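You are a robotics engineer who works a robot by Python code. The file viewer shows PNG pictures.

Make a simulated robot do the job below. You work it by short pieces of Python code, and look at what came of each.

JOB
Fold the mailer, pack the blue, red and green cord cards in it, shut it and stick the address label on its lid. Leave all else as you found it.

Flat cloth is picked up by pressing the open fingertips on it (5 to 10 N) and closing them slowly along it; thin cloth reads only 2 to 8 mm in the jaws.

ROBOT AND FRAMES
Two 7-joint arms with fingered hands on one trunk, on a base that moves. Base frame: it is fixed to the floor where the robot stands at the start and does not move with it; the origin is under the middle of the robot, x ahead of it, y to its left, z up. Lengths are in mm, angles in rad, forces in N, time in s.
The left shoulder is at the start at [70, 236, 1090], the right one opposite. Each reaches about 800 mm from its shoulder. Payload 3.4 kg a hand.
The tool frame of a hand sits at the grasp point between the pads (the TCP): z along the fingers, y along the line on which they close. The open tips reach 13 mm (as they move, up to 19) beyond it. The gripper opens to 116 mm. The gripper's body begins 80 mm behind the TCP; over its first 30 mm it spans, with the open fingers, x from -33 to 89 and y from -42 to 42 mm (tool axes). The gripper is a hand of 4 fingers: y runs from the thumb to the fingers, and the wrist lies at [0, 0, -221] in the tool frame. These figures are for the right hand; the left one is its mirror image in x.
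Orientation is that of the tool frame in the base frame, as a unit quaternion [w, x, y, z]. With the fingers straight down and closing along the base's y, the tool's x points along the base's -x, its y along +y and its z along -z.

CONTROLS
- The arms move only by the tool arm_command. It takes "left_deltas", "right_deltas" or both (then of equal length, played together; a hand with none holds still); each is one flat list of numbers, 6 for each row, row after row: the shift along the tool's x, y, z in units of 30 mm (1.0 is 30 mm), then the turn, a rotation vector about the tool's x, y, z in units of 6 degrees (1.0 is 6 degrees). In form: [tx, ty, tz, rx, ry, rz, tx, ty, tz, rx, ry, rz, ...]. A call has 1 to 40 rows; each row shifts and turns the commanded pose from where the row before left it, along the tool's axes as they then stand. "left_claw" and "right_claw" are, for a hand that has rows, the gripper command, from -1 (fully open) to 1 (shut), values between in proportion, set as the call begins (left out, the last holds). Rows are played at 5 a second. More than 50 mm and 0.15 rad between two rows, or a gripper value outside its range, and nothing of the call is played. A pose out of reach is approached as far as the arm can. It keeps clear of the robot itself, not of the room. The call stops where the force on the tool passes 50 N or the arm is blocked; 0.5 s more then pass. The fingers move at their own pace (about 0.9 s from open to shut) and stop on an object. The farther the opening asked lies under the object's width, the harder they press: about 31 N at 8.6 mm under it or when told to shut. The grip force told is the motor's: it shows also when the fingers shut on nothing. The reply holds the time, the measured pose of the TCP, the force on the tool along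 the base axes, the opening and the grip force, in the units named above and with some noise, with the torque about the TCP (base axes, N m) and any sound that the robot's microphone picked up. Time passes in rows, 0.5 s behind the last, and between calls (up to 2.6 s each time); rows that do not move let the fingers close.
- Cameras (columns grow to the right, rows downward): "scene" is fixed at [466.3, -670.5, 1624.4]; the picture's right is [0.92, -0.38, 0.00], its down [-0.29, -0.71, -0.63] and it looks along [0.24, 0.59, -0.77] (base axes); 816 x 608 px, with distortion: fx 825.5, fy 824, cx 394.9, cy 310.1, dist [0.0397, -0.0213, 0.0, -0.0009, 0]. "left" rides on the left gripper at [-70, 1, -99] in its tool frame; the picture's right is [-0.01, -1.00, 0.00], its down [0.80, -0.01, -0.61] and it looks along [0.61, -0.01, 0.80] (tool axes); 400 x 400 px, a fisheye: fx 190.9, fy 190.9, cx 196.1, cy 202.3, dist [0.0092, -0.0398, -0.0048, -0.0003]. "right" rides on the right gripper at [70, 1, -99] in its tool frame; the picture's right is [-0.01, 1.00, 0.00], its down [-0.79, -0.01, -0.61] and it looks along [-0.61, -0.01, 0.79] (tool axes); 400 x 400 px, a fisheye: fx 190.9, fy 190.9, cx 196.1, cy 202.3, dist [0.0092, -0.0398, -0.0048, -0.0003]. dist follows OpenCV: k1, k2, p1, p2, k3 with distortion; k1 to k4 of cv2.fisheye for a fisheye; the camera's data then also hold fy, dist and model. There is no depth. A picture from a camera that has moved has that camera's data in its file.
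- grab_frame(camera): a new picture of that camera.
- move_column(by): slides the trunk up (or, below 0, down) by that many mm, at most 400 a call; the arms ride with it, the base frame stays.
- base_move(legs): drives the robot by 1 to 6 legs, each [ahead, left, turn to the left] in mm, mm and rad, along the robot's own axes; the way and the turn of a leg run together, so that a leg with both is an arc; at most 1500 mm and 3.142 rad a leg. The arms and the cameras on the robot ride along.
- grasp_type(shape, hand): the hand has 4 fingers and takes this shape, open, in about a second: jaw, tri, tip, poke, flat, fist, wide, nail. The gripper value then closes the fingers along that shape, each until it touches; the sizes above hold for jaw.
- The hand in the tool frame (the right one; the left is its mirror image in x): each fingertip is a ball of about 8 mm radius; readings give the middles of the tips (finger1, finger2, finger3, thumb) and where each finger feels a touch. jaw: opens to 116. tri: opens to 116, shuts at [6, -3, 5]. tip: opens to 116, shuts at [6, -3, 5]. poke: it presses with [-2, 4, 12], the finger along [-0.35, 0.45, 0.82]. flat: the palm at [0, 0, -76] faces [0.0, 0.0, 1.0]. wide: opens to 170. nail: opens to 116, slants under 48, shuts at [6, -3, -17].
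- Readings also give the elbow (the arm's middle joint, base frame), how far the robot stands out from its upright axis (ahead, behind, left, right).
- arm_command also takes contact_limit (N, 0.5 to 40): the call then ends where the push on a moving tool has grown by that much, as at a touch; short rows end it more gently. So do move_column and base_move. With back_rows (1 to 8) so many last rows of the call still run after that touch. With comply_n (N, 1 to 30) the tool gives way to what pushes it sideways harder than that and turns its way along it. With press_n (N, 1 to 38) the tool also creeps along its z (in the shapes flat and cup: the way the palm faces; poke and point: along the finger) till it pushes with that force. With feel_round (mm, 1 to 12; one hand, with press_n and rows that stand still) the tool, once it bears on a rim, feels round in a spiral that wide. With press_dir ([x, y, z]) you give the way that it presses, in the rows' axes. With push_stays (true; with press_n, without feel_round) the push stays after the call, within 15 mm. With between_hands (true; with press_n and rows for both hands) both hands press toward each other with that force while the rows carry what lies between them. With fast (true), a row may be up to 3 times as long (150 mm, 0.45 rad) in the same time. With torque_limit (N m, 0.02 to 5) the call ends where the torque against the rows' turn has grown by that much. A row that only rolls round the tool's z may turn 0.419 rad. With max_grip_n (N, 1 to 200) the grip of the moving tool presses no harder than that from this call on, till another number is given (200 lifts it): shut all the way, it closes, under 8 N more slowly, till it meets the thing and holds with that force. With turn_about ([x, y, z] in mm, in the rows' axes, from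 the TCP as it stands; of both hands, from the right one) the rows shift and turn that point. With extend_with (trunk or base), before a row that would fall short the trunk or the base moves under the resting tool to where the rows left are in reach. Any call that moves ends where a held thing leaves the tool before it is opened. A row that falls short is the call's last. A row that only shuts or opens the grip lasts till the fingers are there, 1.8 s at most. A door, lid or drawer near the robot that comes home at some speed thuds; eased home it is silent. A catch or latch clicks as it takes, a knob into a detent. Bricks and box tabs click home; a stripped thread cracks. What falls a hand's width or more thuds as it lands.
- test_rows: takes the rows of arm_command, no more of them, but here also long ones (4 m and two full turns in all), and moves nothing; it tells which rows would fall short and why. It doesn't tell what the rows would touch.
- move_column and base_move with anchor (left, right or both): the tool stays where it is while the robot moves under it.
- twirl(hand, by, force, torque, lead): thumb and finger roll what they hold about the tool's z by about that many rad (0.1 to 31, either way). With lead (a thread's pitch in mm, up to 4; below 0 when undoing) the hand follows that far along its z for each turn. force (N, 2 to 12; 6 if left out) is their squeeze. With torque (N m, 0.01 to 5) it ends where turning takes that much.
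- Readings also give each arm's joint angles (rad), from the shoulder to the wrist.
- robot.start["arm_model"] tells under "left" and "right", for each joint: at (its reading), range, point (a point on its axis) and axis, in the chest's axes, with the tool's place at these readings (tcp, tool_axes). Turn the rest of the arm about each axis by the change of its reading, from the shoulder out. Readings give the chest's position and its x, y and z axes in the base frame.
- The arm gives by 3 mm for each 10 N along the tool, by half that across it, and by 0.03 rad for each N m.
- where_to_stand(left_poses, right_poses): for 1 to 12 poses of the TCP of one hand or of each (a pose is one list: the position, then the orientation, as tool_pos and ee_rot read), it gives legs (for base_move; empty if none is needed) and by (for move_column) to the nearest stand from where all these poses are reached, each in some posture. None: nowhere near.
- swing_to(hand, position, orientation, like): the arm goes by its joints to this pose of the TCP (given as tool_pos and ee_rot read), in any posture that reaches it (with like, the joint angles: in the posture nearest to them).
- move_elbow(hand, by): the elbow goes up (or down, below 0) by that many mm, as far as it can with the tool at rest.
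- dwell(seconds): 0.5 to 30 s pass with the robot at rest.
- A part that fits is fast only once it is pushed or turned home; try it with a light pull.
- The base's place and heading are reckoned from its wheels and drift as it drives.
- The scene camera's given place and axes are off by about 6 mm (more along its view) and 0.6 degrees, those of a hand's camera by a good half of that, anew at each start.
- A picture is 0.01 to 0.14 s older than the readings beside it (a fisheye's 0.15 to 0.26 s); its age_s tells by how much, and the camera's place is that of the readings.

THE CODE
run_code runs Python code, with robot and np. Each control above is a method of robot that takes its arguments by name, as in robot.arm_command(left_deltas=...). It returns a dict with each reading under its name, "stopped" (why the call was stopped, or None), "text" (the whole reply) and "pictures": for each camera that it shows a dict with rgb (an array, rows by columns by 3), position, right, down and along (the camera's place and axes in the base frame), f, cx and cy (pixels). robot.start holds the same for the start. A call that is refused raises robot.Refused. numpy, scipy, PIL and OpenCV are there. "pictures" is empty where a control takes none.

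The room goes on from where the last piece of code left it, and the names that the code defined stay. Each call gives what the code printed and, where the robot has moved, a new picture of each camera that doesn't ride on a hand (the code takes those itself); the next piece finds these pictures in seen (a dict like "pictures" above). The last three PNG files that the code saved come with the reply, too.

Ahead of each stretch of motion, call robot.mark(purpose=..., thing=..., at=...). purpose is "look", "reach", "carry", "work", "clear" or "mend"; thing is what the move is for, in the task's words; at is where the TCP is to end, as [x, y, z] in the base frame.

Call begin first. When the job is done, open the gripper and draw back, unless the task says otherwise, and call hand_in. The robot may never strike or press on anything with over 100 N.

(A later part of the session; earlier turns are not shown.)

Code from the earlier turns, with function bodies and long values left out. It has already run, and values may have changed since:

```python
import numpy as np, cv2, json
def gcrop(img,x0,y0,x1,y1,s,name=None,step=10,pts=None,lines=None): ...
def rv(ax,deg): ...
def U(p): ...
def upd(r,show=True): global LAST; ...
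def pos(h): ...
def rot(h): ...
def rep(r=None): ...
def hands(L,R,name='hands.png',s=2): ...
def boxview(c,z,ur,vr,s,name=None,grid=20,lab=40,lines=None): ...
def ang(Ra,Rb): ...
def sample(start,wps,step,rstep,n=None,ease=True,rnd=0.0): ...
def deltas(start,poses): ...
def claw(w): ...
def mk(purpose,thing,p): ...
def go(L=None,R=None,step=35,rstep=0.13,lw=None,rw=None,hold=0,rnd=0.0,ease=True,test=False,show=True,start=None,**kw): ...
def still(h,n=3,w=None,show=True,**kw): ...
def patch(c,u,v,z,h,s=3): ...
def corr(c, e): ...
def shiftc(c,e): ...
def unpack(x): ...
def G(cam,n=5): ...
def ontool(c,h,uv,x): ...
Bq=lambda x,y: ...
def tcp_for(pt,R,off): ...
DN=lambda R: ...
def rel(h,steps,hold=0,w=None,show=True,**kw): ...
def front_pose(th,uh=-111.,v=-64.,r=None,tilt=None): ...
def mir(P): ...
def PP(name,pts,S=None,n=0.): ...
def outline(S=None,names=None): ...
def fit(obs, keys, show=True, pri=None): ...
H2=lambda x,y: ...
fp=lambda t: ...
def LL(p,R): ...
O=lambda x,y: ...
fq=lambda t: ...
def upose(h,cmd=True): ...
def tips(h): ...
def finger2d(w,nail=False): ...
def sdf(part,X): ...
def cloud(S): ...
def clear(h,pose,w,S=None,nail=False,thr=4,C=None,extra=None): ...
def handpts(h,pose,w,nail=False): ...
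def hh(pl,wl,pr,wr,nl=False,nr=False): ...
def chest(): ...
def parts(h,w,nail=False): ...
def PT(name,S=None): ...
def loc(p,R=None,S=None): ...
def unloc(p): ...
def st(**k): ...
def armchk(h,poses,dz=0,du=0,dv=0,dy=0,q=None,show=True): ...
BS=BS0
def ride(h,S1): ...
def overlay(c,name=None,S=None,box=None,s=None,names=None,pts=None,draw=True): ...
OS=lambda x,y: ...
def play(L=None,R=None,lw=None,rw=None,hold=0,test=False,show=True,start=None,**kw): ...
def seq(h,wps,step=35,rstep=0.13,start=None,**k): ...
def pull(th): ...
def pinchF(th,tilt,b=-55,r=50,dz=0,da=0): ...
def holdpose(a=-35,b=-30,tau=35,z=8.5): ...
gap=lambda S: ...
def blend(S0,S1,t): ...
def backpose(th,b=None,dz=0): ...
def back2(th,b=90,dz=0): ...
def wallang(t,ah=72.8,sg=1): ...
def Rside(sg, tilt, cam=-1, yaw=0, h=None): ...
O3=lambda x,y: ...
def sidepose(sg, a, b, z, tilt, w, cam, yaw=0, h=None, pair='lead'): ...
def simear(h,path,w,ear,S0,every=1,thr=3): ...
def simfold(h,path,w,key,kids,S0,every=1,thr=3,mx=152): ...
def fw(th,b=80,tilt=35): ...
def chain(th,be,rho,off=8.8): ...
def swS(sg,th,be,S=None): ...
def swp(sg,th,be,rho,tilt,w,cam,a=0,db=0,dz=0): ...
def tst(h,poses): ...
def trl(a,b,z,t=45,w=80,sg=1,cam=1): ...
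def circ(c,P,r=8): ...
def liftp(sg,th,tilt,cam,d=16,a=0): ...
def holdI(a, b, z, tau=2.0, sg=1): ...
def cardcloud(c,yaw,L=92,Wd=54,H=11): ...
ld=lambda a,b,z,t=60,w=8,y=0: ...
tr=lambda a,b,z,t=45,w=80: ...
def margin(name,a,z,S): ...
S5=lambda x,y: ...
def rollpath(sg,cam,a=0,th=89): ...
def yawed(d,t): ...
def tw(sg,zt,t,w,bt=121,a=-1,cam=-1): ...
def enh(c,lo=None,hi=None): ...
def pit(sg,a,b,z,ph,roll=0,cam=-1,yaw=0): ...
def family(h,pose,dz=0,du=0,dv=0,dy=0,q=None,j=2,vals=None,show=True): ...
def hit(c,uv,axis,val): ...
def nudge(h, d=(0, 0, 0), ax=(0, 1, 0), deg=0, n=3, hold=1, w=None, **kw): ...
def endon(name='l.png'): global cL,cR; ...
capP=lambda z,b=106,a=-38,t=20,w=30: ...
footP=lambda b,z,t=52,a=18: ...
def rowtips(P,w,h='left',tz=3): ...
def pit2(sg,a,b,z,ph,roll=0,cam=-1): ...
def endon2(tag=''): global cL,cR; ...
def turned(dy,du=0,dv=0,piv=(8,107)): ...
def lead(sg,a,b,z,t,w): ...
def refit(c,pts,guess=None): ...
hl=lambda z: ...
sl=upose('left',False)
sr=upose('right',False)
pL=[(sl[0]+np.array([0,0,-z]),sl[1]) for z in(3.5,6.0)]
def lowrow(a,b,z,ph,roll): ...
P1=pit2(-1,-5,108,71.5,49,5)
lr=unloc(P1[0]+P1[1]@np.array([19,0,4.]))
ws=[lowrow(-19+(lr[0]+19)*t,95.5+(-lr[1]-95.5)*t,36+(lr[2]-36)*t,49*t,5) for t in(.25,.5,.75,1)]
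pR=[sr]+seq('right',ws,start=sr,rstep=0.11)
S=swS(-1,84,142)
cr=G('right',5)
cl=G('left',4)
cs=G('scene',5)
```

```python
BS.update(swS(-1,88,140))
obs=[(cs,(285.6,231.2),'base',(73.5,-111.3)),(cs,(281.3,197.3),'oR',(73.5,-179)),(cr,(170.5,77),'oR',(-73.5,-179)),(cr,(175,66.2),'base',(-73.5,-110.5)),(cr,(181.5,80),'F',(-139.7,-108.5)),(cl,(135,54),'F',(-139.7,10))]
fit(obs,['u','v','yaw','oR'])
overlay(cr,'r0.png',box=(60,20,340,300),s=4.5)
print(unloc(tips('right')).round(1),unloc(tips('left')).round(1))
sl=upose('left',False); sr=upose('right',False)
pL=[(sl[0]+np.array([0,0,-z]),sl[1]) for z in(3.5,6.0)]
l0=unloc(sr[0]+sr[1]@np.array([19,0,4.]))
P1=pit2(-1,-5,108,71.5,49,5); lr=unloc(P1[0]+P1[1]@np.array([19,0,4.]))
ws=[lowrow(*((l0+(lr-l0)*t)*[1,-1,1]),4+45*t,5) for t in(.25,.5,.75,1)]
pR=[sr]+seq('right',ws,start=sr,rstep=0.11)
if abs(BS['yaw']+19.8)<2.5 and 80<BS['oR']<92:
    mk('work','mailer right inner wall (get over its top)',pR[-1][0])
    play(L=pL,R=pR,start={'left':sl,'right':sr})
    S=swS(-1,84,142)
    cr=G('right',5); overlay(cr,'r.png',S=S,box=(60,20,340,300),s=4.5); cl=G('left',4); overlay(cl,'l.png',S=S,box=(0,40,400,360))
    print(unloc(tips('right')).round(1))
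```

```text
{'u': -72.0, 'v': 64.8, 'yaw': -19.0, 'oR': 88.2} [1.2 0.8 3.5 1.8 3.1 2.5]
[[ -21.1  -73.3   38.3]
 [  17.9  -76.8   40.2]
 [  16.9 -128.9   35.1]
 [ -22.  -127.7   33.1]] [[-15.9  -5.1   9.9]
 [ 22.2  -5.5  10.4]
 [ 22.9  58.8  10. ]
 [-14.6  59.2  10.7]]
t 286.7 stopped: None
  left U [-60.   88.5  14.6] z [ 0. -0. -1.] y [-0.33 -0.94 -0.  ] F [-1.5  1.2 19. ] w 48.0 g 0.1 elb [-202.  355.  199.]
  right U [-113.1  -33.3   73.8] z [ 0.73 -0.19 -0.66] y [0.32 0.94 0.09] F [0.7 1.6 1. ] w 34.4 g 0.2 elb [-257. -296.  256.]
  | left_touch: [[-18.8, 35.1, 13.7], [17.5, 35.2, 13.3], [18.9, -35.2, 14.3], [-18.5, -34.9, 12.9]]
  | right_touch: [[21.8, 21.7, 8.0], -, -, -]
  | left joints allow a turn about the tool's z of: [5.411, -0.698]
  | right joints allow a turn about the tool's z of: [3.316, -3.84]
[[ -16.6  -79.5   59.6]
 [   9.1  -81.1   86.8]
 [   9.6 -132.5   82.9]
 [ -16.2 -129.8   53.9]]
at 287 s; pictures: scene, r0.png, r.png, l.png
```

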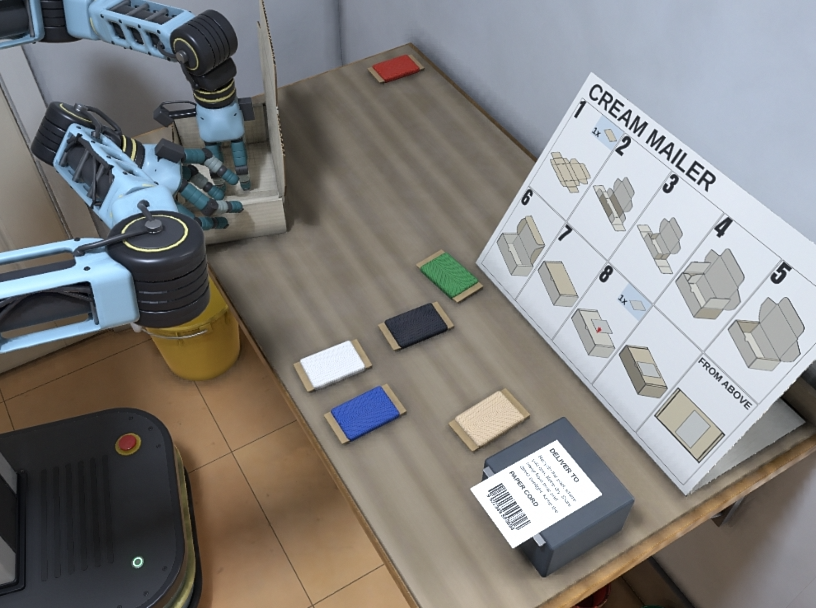

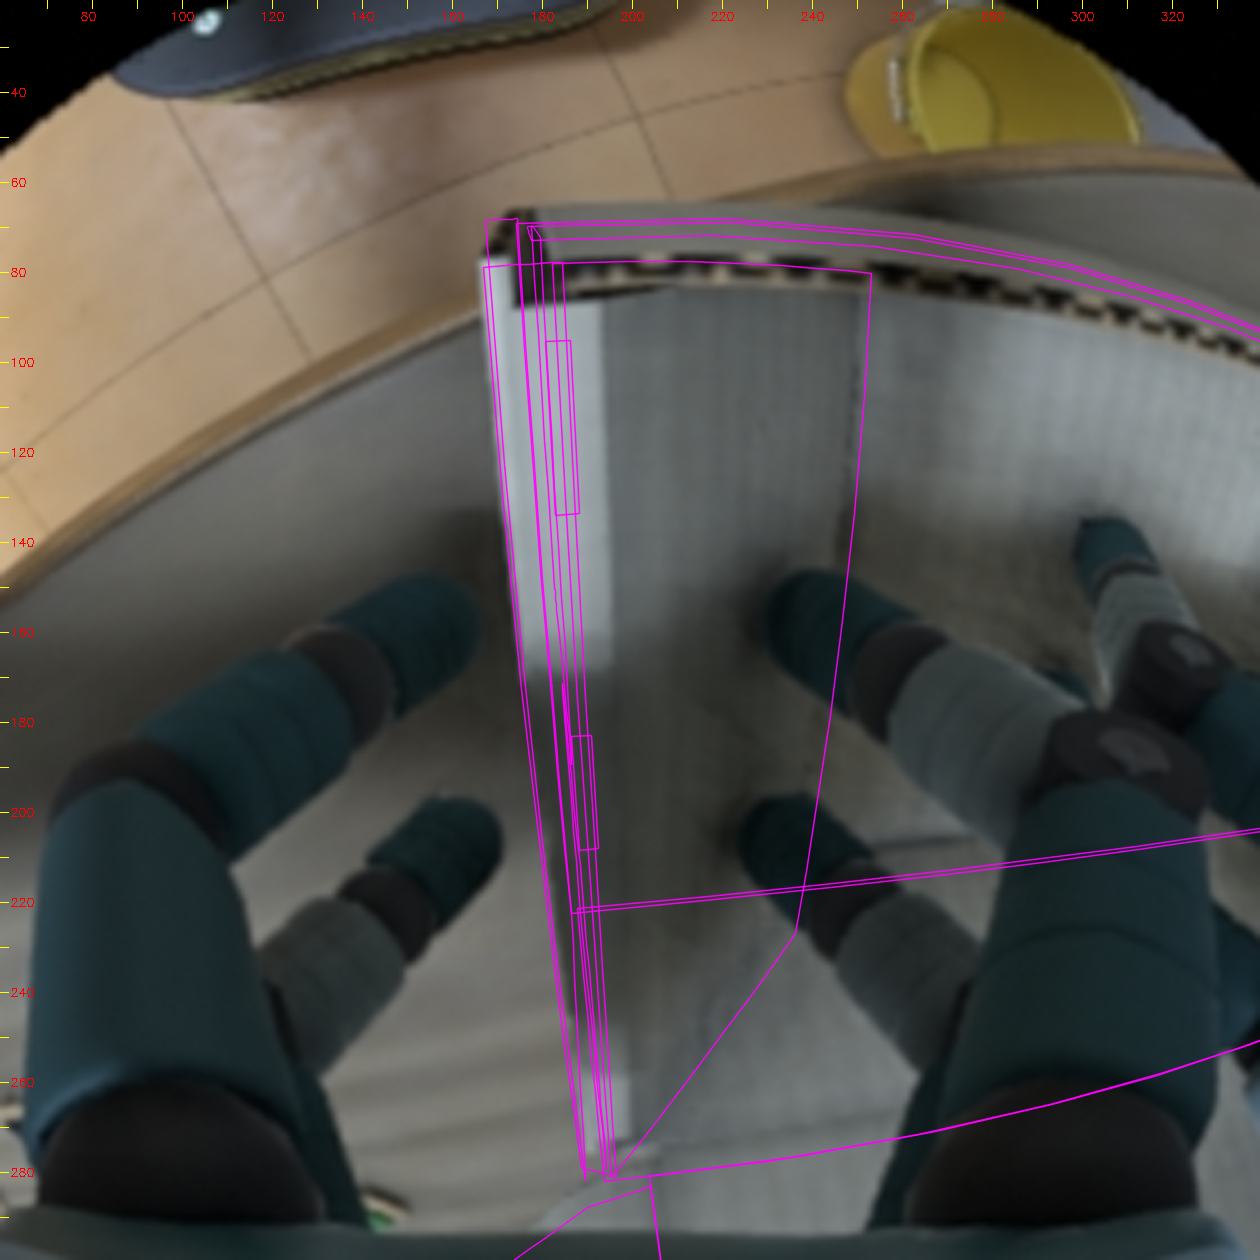

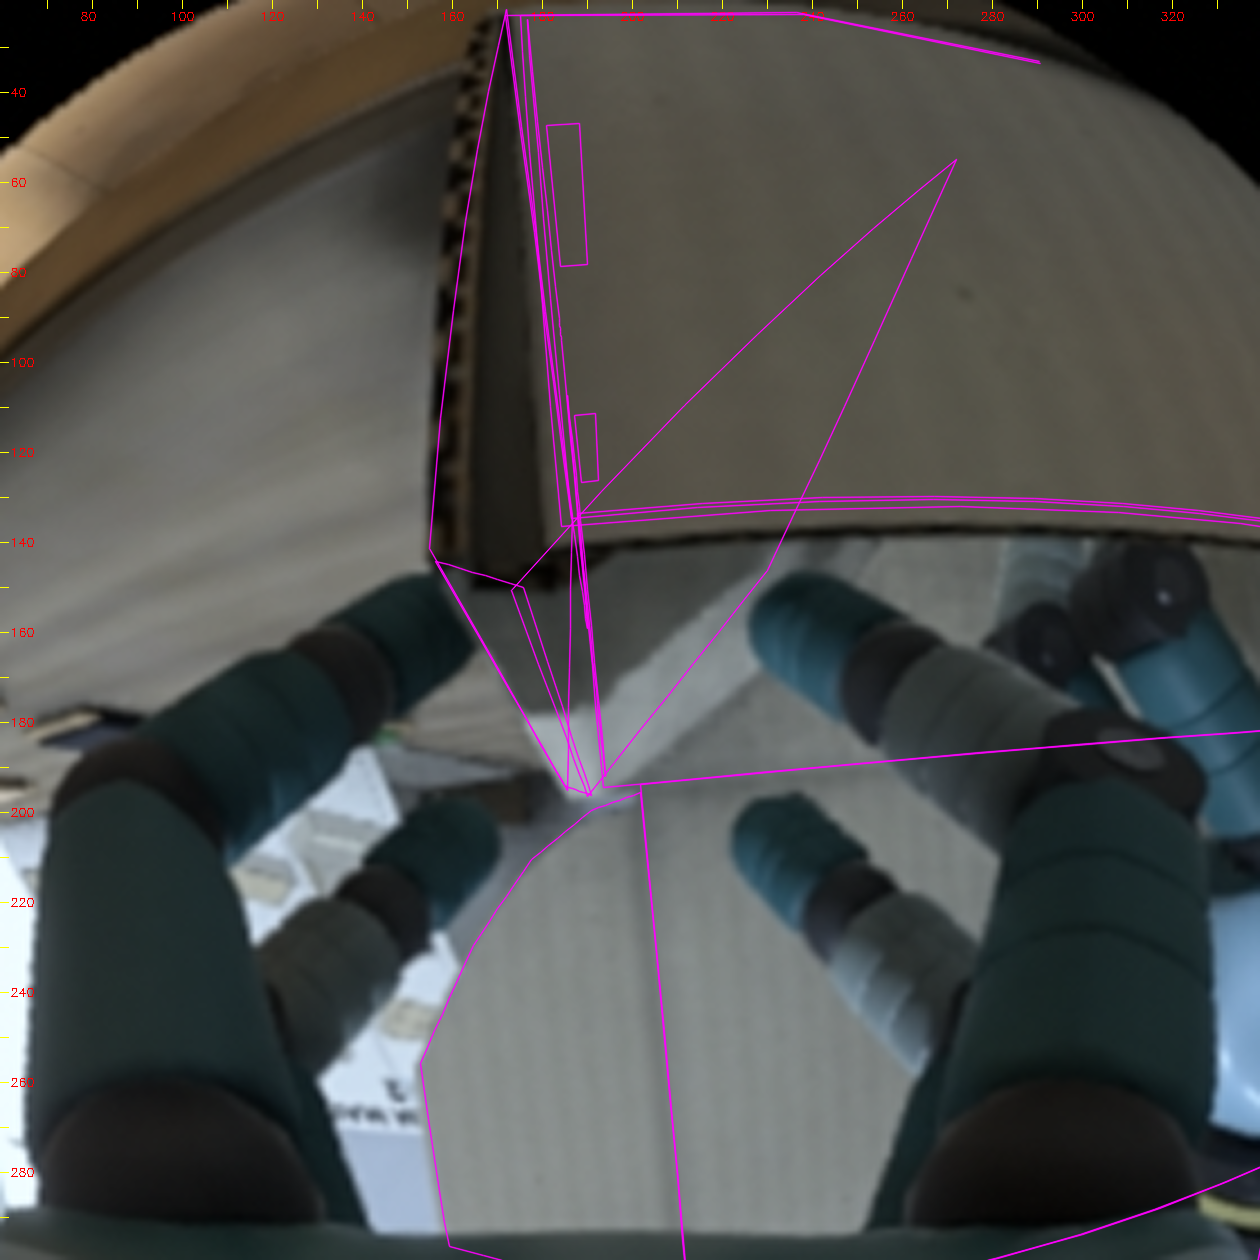

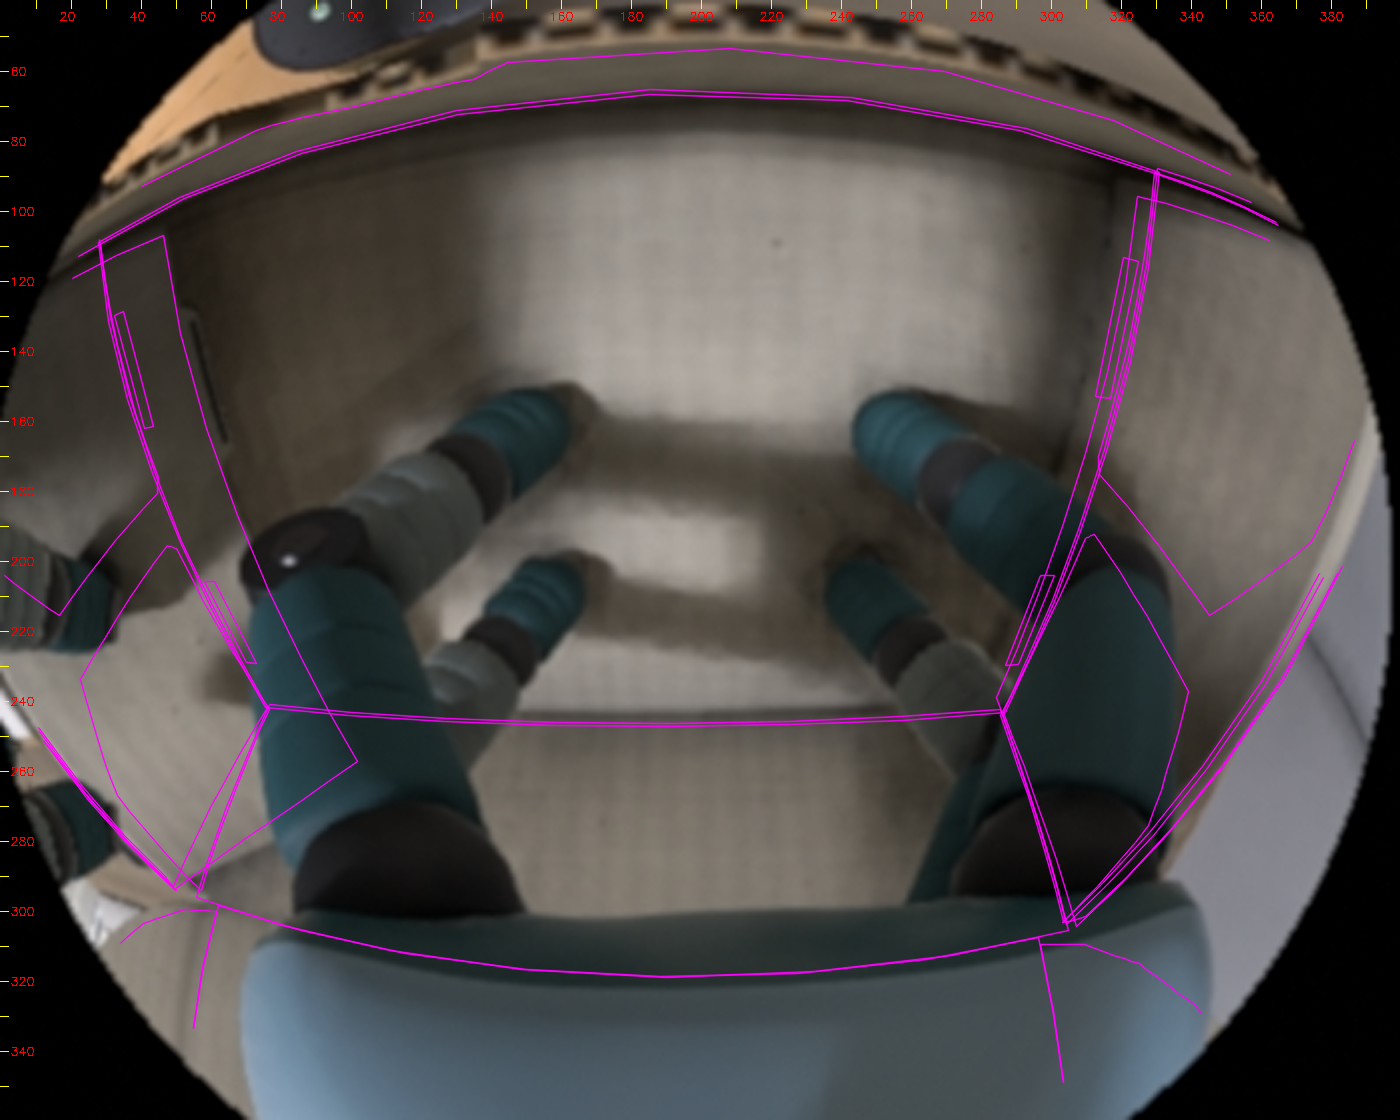

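```python
mk('work','mailer right inner wall (press it against the ears)',P1[0])
nudge('right',(0,-2.5,-2.8),n=1,hold=7,w=0)
S=swS(-1,90,178)
cr=G('right',5); overlay(cr,'r.png',S=S,box=(100,20,300,240),s=5.5,draw=False); cl=G('left',4); overlay(cl,'l.png',S=S,box=(0,40,400,360))
print(unloc(tips('right')).round(1))
```

```text
t 288.9 stopped: None
  left U [-59.3  88.5  14.7] z [ 0. -0. -1.] y [-0.34 -0.94 -0.  ] F [-3.   2.8 19. ] w 48.1 g 0.0 elb [-207.  353.  200.]
  right U [-111.6  -38.5   70.1] z [ 0.73 -0.19 -0.66] y [0.32 0.94 0.08] F [ 1.1 -3.5 -0.4] w 9.8 g 31.0 elb [-259. -299.  259.]
  | left_mean force: [-1.92, 1.74, 19.38]
  | left_touch: [[-18.9, 35.4, 13.3], [17.7, 35.1, 14.0], [18.3, -34.7, 13.1], [-17.4, -35.9, 13.1]]
  | right_mean force: [-0.25, -0.61, 1.01]
  | right_touch: [[18.6, 11.3, 2.9], -, -, [19.4, -3.2, 1.7]]
  | right joints allow a turn about the tool's z of: [3.316, -3.84]
[[ -14.9  -93.1   55.9]
 [  11.3 -105.6   82.8]
 [  12.1 -115.8   81.2]
 [ -13.9 -117.6   54.7]]
at 289 s; pictures: scene, r.png, l.png
```

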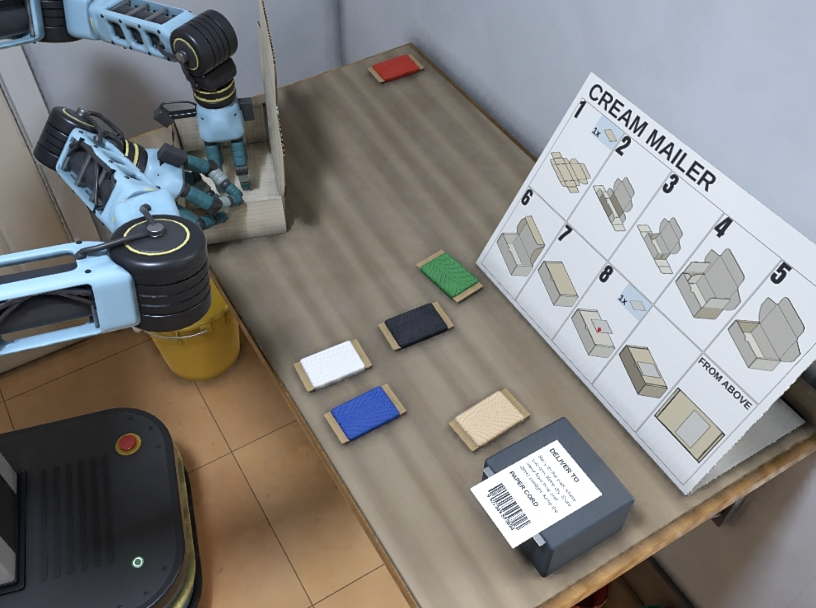

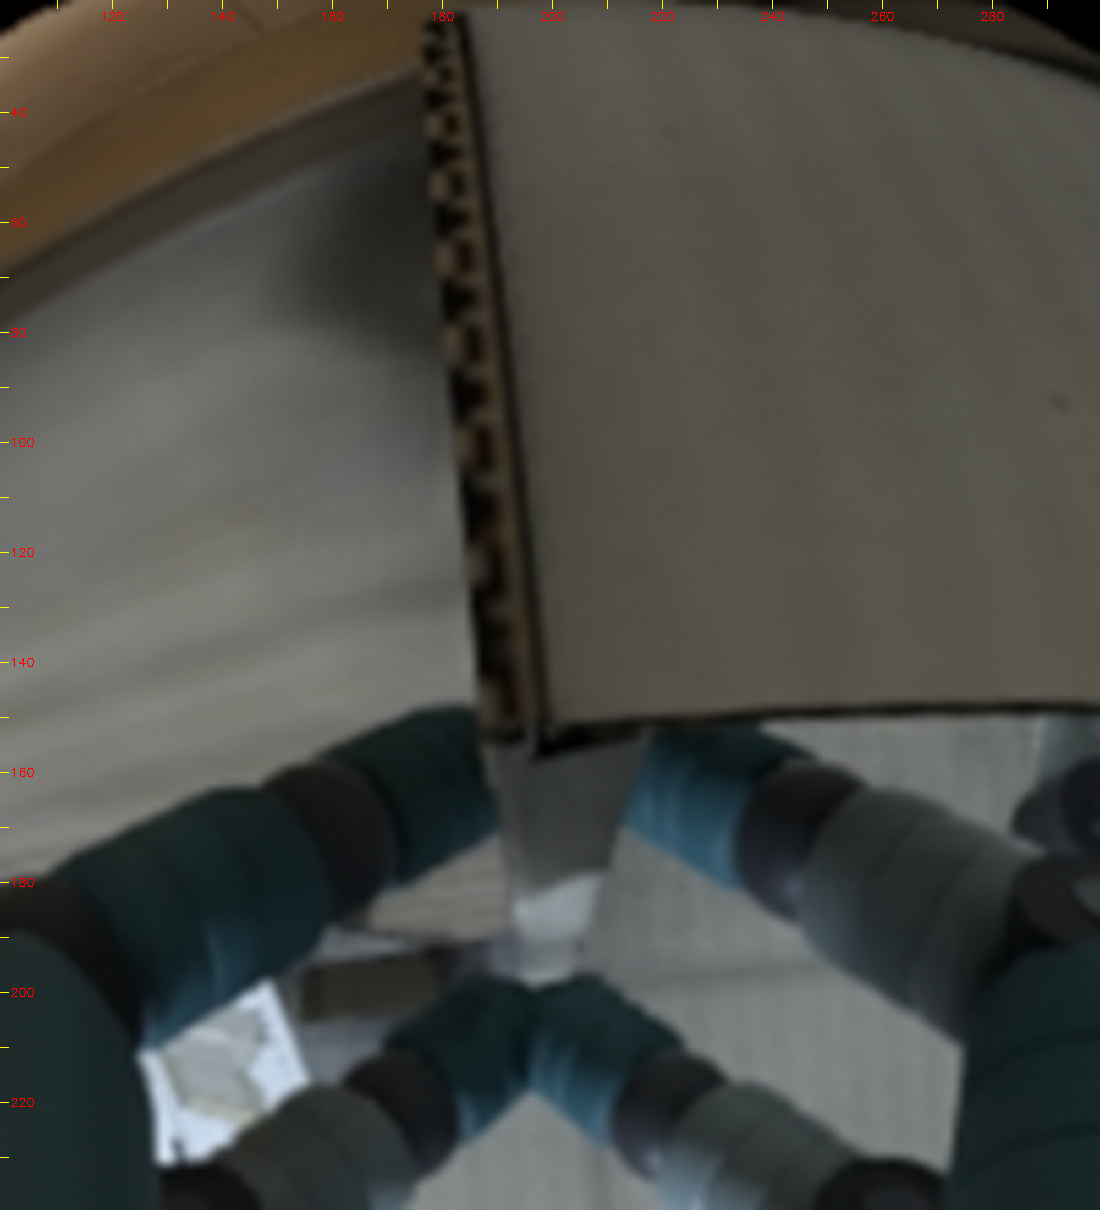

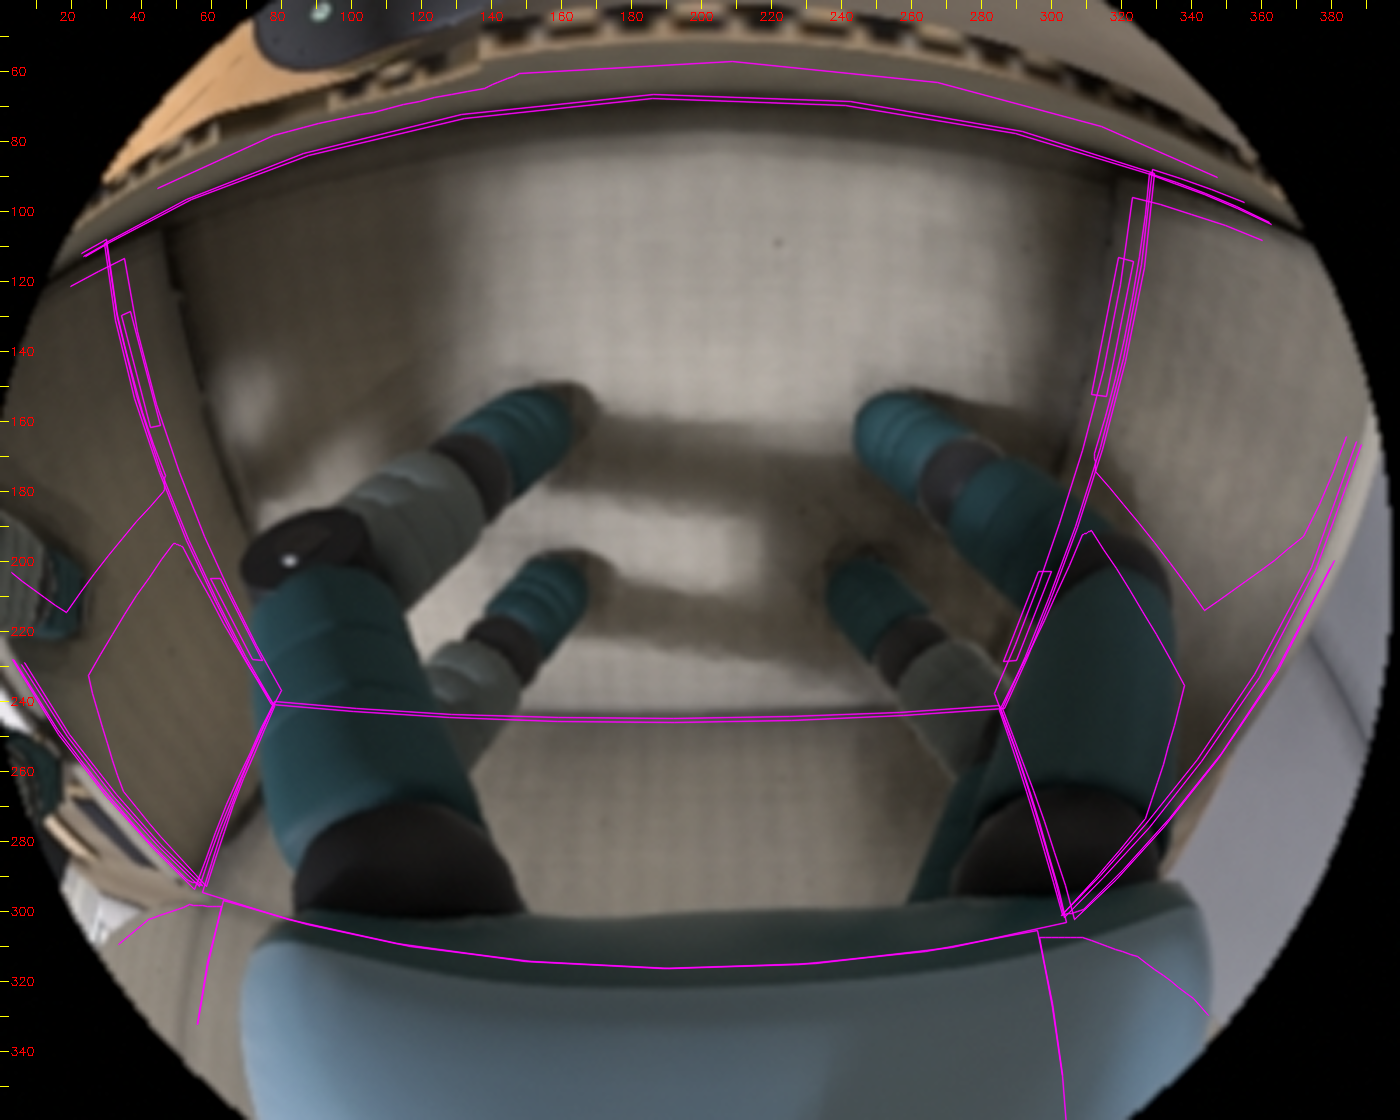

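```python
def rollabout(h,pt,deg,n,d=(0,0,0)):
    p,R=upose(h,False); Q=rv((0,0,1),BS['yaw']); c=loc(pt)[0]; out=[]
    for i in range(1,n+1):
        M=rv(Q[:,0],deg*i/n); out.append((c+M@(p-c)+Q@np.array(d,float)*i/n,M@R))
    return out,(p,R)
t=unloc(tips('right')); pc=(t[0]+t[3])/2; print(pc)
pR,sr=rollabout('right',pc,14,5,(0,0,1.2))
print(rowtips(pR[-1],2,tz=5)); print(tst('right',pR))
mk('work','mailer right inner wall (work its tabs to the slots)',pR[-1][0])
play(R=pR,hold=2,start={'right':sr})
cr=G('right',5); overlay(cr,'r.png',S=S,box=(100,20,300,240),s=5.5,draw=False); cl=G('left',4); overlay(cl,'l.png',S=S,box=(0,40,400,360))
print(unloc(tips('right')).round(1))
```

```text
[ -14.36304111 -105.31628636   55.31965037]
[[  12.4 -109.    82.9]
 [ -12.7  -99.8   55.8]
 [ -12.6 -116.9   50. ]
 [  12.4 -126.    77.1]]
every row is in reach
t 290.5 stopped: None
  left U [-59.3  88.7  14.6] z [ 0.  0. -1.] y [-0.34 -0.94 -0.  ] F [-1.9  2.6 18.1] w 47.5 g 0.0 elb [-205.  354.  197.]
  right U [-112.4  -43.3   67.5] z [ 0.78 -0.04 -0.63] y [0.3  0.9  0.31] F [ 1.3 -5.3  0.4] w 10.4 g 31.3 elb [-270. -338.  242.]
  | left_mean force: [-2.06, 2.64, 19.14]
  | left_touch: [[-18.7, 35.1, 12.7], [19.0, 33.3, 13.2], [19.1, -34.8, 13.3], [-18.8, -35.6, 13.6]]
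  | right_mean force: [0.87, -4.56, -0.17]
  | right_touch: [[18.9, 11.9, 3.0], -, -, [20.0, -3.1, 1.9]]
  | right joints allow a turn about the tool's z of: [3.491, -3.491]
[[ -14.5  -94.7   58.2]
 [  12.1 -113.5   81. ]
 [  12.9 -123.    77.1]
 [ -14.5 -117.1   51.4]]
at 291 s; pictures: scene, r.png, l.png
```

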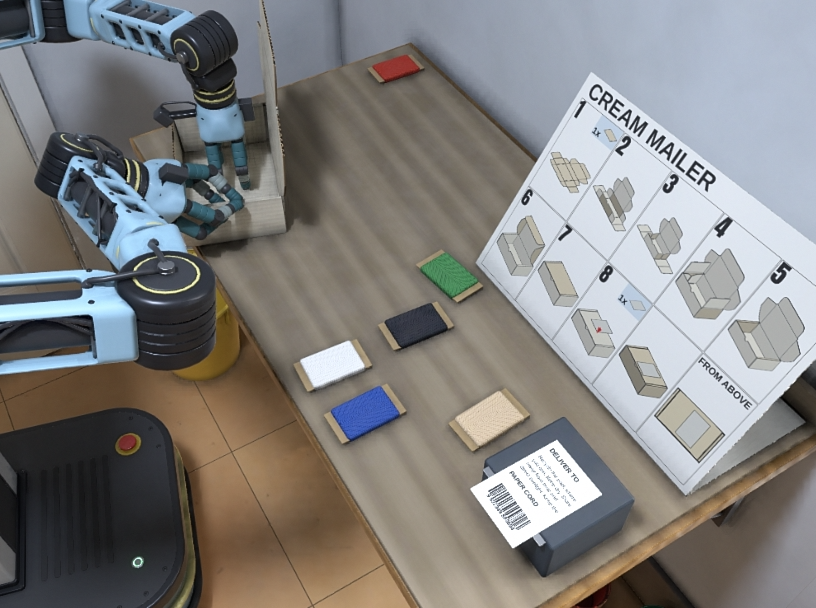

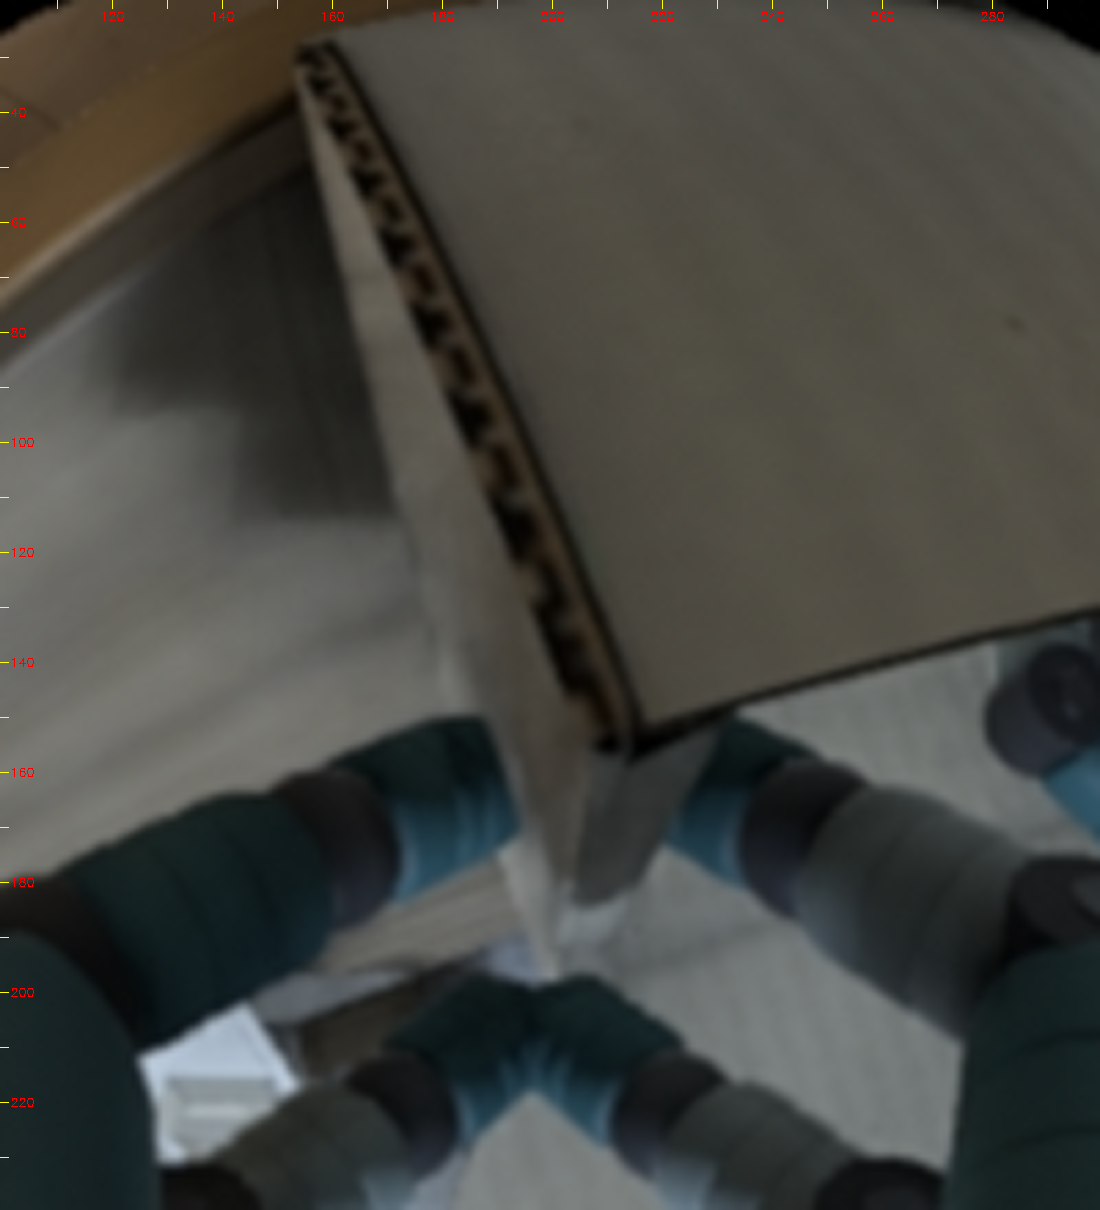

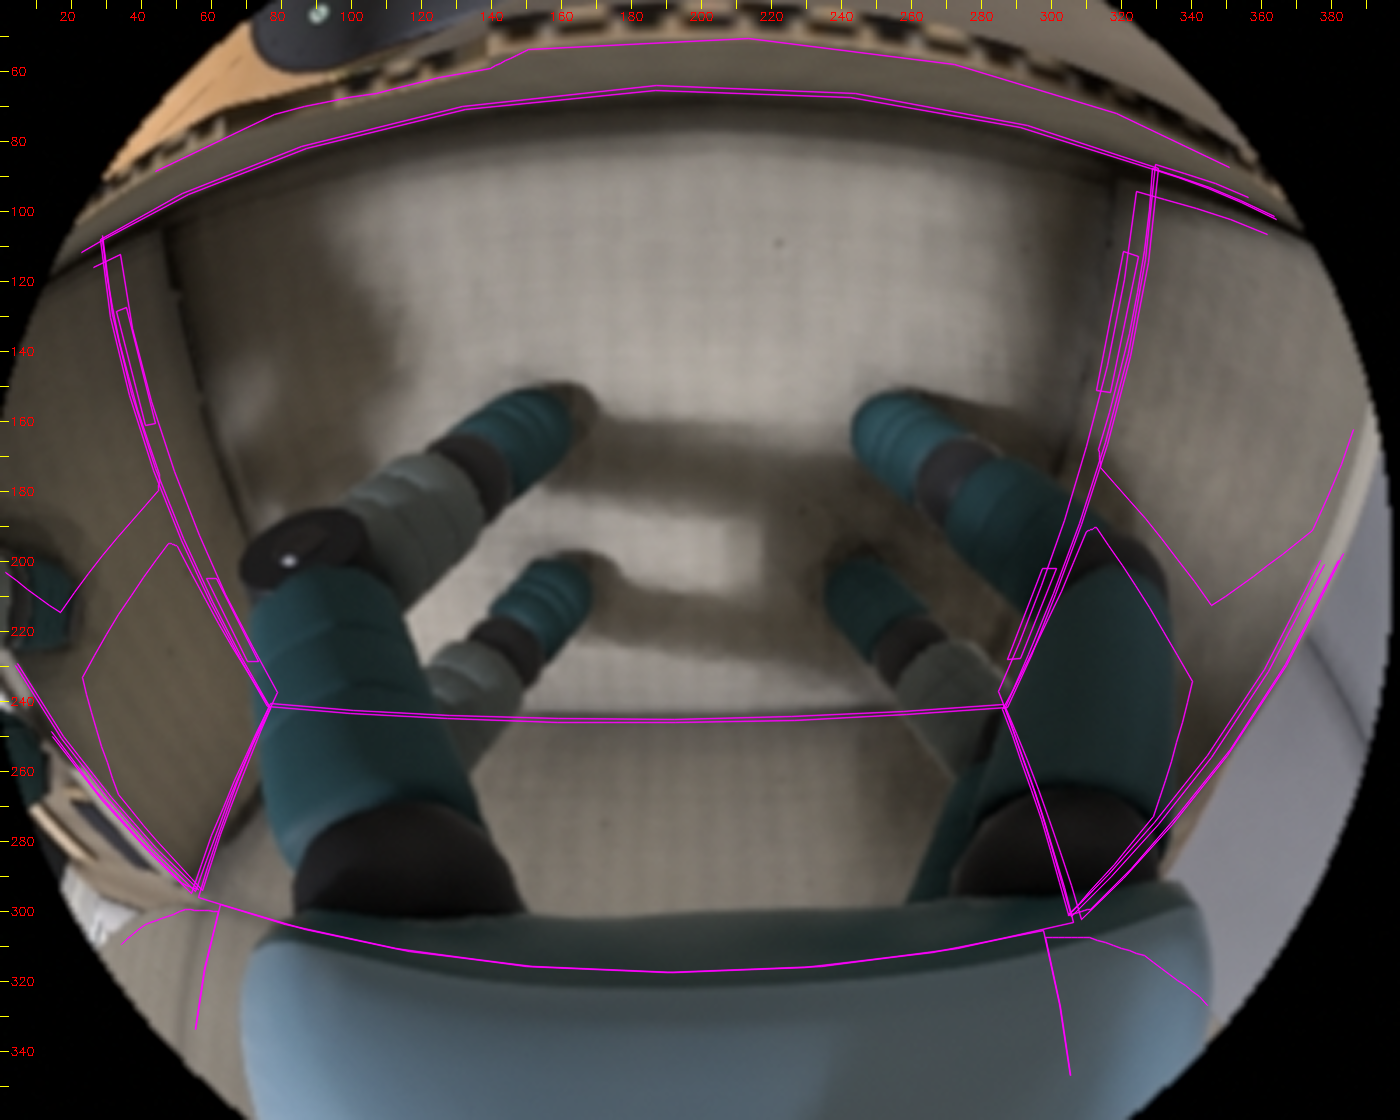

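```python
BS.update(F=91.5)
S=swS(-1,90,178)
for ph in(55,58,61,64):
  for a in(-10,5):
    for roll in(12,):
        P=lowrow(a,106.5,0,ph,roll); r=rowtips(P,0,tz=5); dz=79-r[0][2]
        P=lowrow(a,106.5,dz,ph,roll)
        c=[x for x in clear('right',P,30,S,thr=9) if not(x[2] in('f1d','thd','f2d','f3d') and x[1] in('oR','sR','iR','eFR','eBR'))]
        c2=[x for x in clear('right',P,4,S,thr=9) if not(x[2] in('f1d','thd','f2d','f3d') and x[1] in('oR','sR','iR','eFR','eBR'))]
        print(ph,a,roll,'low z',round(dz,1),'TCP',unloc(P[0]).round(),c[:3],c2[:2],hh(upose('left',False),48,P,30),tst('right',[P])[:60])
```

```text
55 -10 12 low z 47.5 TCP [  -2. -110.   65.] [] [(5.4, 'iR', 'f1m'), (7.7, 'sR', 'f1m')] (34.3, 'f1m') every row is in reach
55 5 12 low z 47.5 TCP [  13. -110.   65.] [] [(5.5, 'iR', 'f1m'), (7.7, 'sR', 'f1m')] (30.8, 'f1p') every row is in reach
58 -10 12 low z 46.3 TCP [  -3. -110.   64.] [] [(5.6, 'iR', 'f1m'), (7.7, 'oR', 'thm')] (33.6, 'f1m') every row is in reach
58 5 12 low z 46.3 TCP [  12. -110.   64.] [(7.9, 'sR', 'body'), (8.0, 'oR', 'body')] [(5.6, 'iR', 'f1m'), (7.8, 'oR', 'thm')] (29.3, 'f1p') every row is in reach
61 -10 12 low z 45.3 TCP [  -4. -110.   63.] [(5.3, 'F', 'f1p')] [(4.5, 'F', 'f1p'), (5.6, 'iR', 'f1m')] (33.1, 'f1m') every row is in reach
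61 5 12 low z 45.3 TCP [  11. -110.   63.] [(3.1, 'oR', 'body'), (3.4, 'sR', 'body'), (4.5, 'iR', 'body')] [(3.1, 'oR', 'body'), (3.4, 'sR', 'body')] (28.0, 'f1p') every row is in reach
64 -10 12 low z 44.4 TCP [  -5. -110.   63.] [(1.3, 'F', 'f1p')] [(0.5, 'F', 'f1p'), (5.9, 'iR', 'f1m')] (32.6, 'f1m') every row is in reach
64 5 12 low z 44.4 TCP [  10. -110.   63.] [(-1.4, 'oR', 'body'), (0.9, 'F', 'body'), (1.4, 'sR', 'body')] [(-1.4, 'oR', 'body'), (0.9, 'F', 'body')] (26.9, 'f1p') every row is in reach
at 291 s; pictures: scene
```

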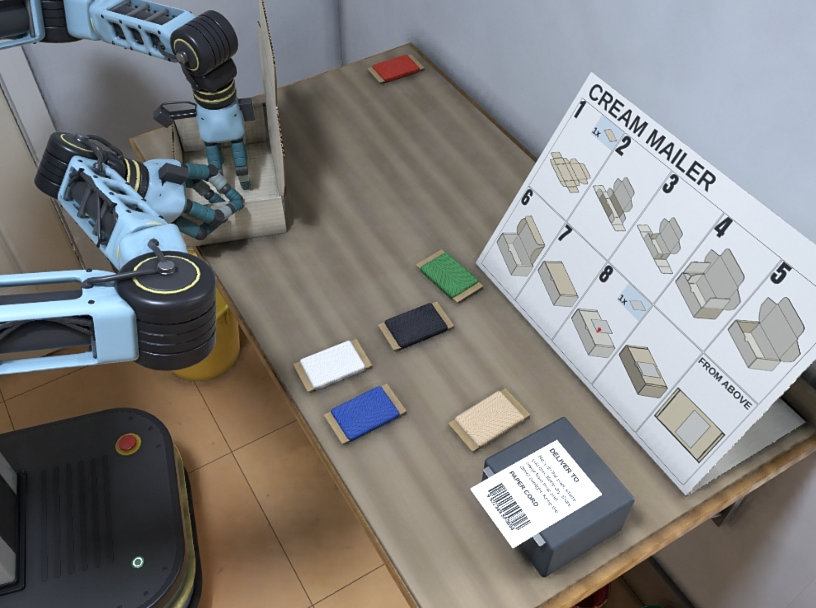

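```python
sr=upose('right',False)
P2=lowrow(-8,106.3,47.0,58,2)
pR=[sr]+sample(sr,[P2],35,.13,n=4,ease=False)[0]
mk('work','mailer right inner wall (pinch it lower)',P2[0])
play(R=pR,rw=30,start={'right':sr})
print(unloc(tips('right')).round(1))
cr=G('right',4); overlay(cr,'r0.png',S=swS(-1,86,150),box=(60,0,340,260),s=4.5)
```

```text
t 293.8 stopped: None
  left U [-59.3  88.5  14.8] z [ 0. -0. -1.] y [-0.34 -0.94  0.  ] F [-1.7  0.9 19.5] w 48.2 g 0.0 elb [-205.  354.  197.]
  right U [-110.1  -34.9   68.2] z [ 0.81 -0.25 -0.53] y [0.33 0.94 0.05] F [-1.   2.   2.2] w 33.8 g 0.1 elb [-258. -274.  248.]
  | left_touch: [[-19.5, 35.1, 13.6], [18.2, 37.3, 14.4], [18.5, -35.0, 13.0], [-19.6, -34.7, 13.0]]
  | right_touch: [[22.9, 27.8, 6.6], -, -, -]
  | right joints allow a turn about the tool's z of: [3.316, -2.618]
[[  -8.8  -74.    50.5]
 [   9.7  -84.1   83.1]
 [  10.2 -130.1   81.1]
 [ -10.3 -128.7   49. ]]
at 294 s; pictures: scene, r0.png
```

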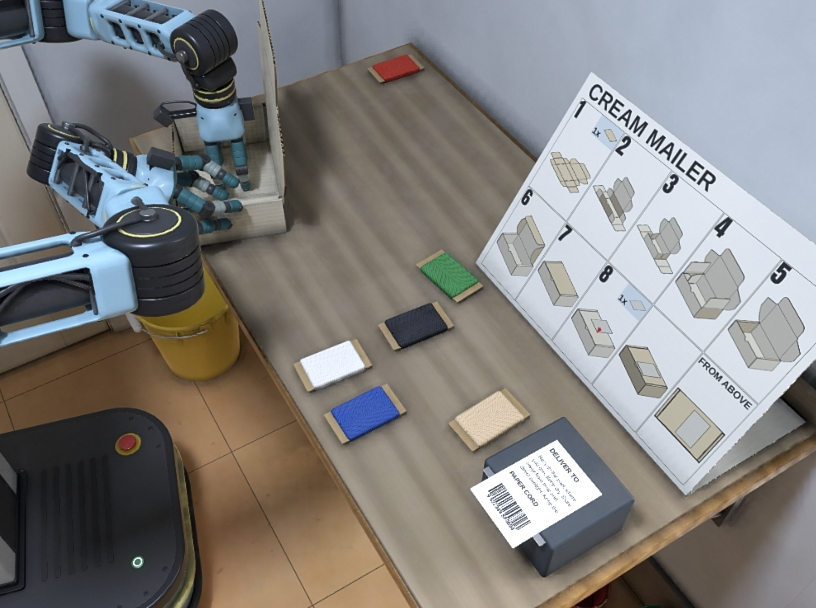

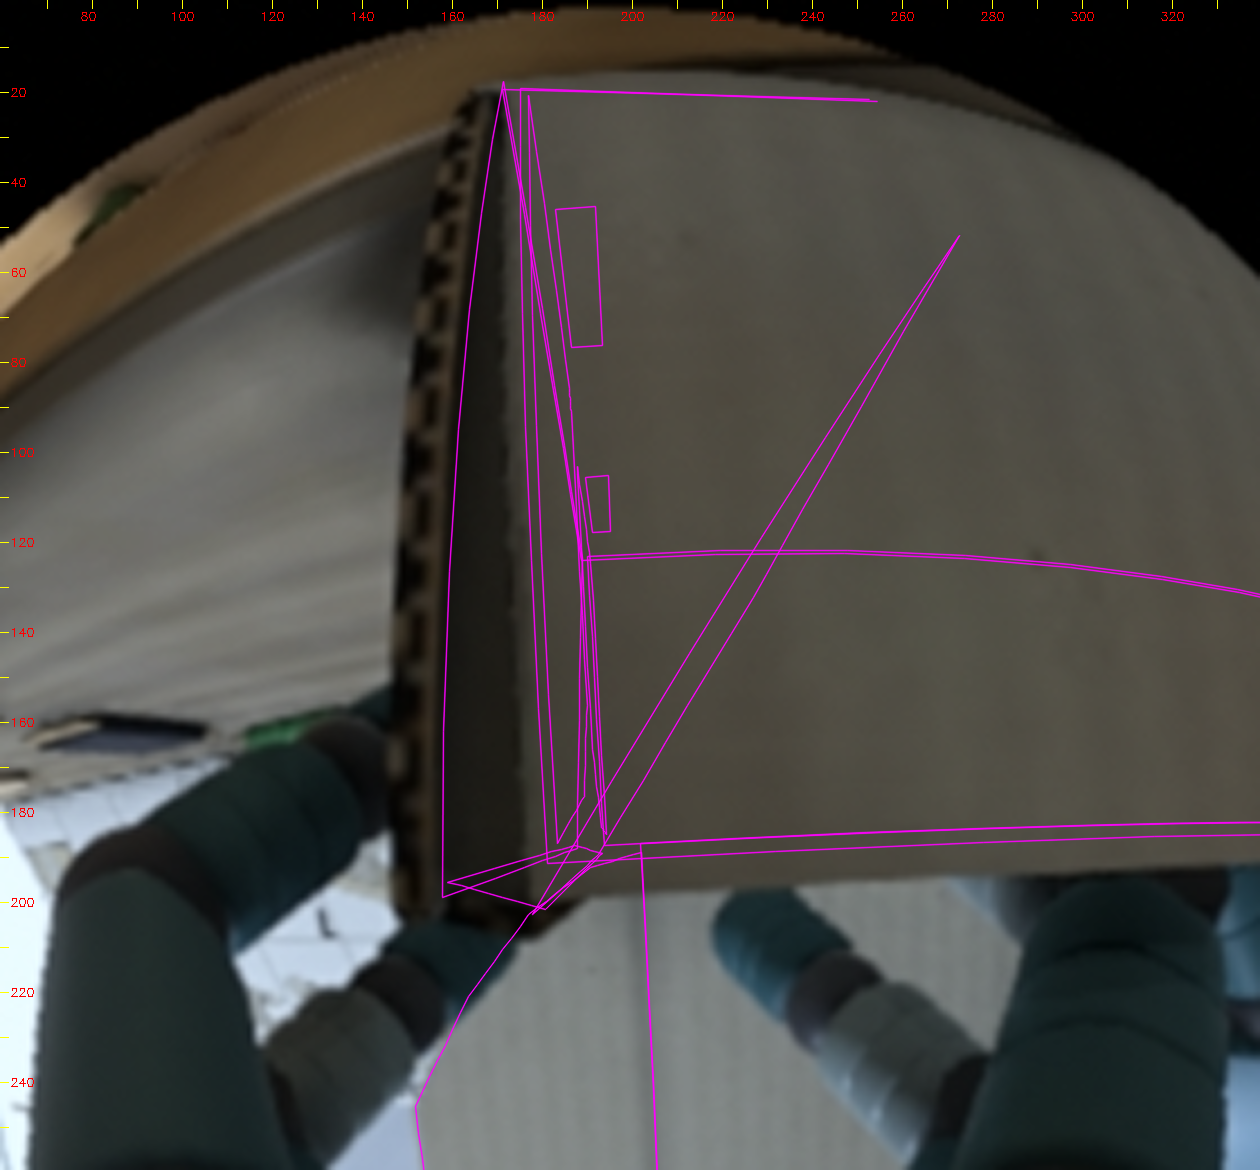

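```python
mk('work','mailer right inner wall (press it against the ears)',P2[0])
nudge('right',(0,-1.8,-2.3),n=1,hold=7,w=0)
cr=G('right',5); overlay(cr,'r.png',S=S,box=(100,20,300,260),s=5,draw=False); cl=G('left',4); overlay(cl,'l.png',S=S,box=(0,40,400,360))
print(unloc(tips('right')).round(1))
```

```text
t 296.1 stopped: None
  left U [-59.1  88.7  14.7] z [ 0. -0. -1.] y [-0.34 -0.94 -0.  ] F [-2.4  2.9 19.3] w 46.9 g 0.1 elb [-207.  354.  196.]
  right U [-109.3  -38.5   63.2] z [ 0.81 -0.26 -0.53] y [0.33 0.94 0.04] F [ 0.6 -4.   0.1] w 13.2 g 30.9 elb [-256. -275.  248.]
  | left_mean force: [-1.98, 0.6, 18.96]
  | left_touch: [[-19.0, 34.3, 13.2], [17.6, 30.7, 13.1], [17.8, -34.1, 12.8], [-19.6, -34.4, 13.2]]
  | right_mean force: [-0.1, 0.05, 1.11]
  | right_touch: [[20.8, 13.1, 3.0], -, -, [17.6, -5.1, 1.7]]
  | right joints allow a turn about the tool's z of: [3.316, -2.618]
[[  -9.8  -91.5   46.9]
 [  11.6 -106.6   77.9]
 [  11.2 -115.4   77.8]
 [  -9.5 -118.2   46.9]]
at 296 s; pictures: scene, r.png, l.png
```

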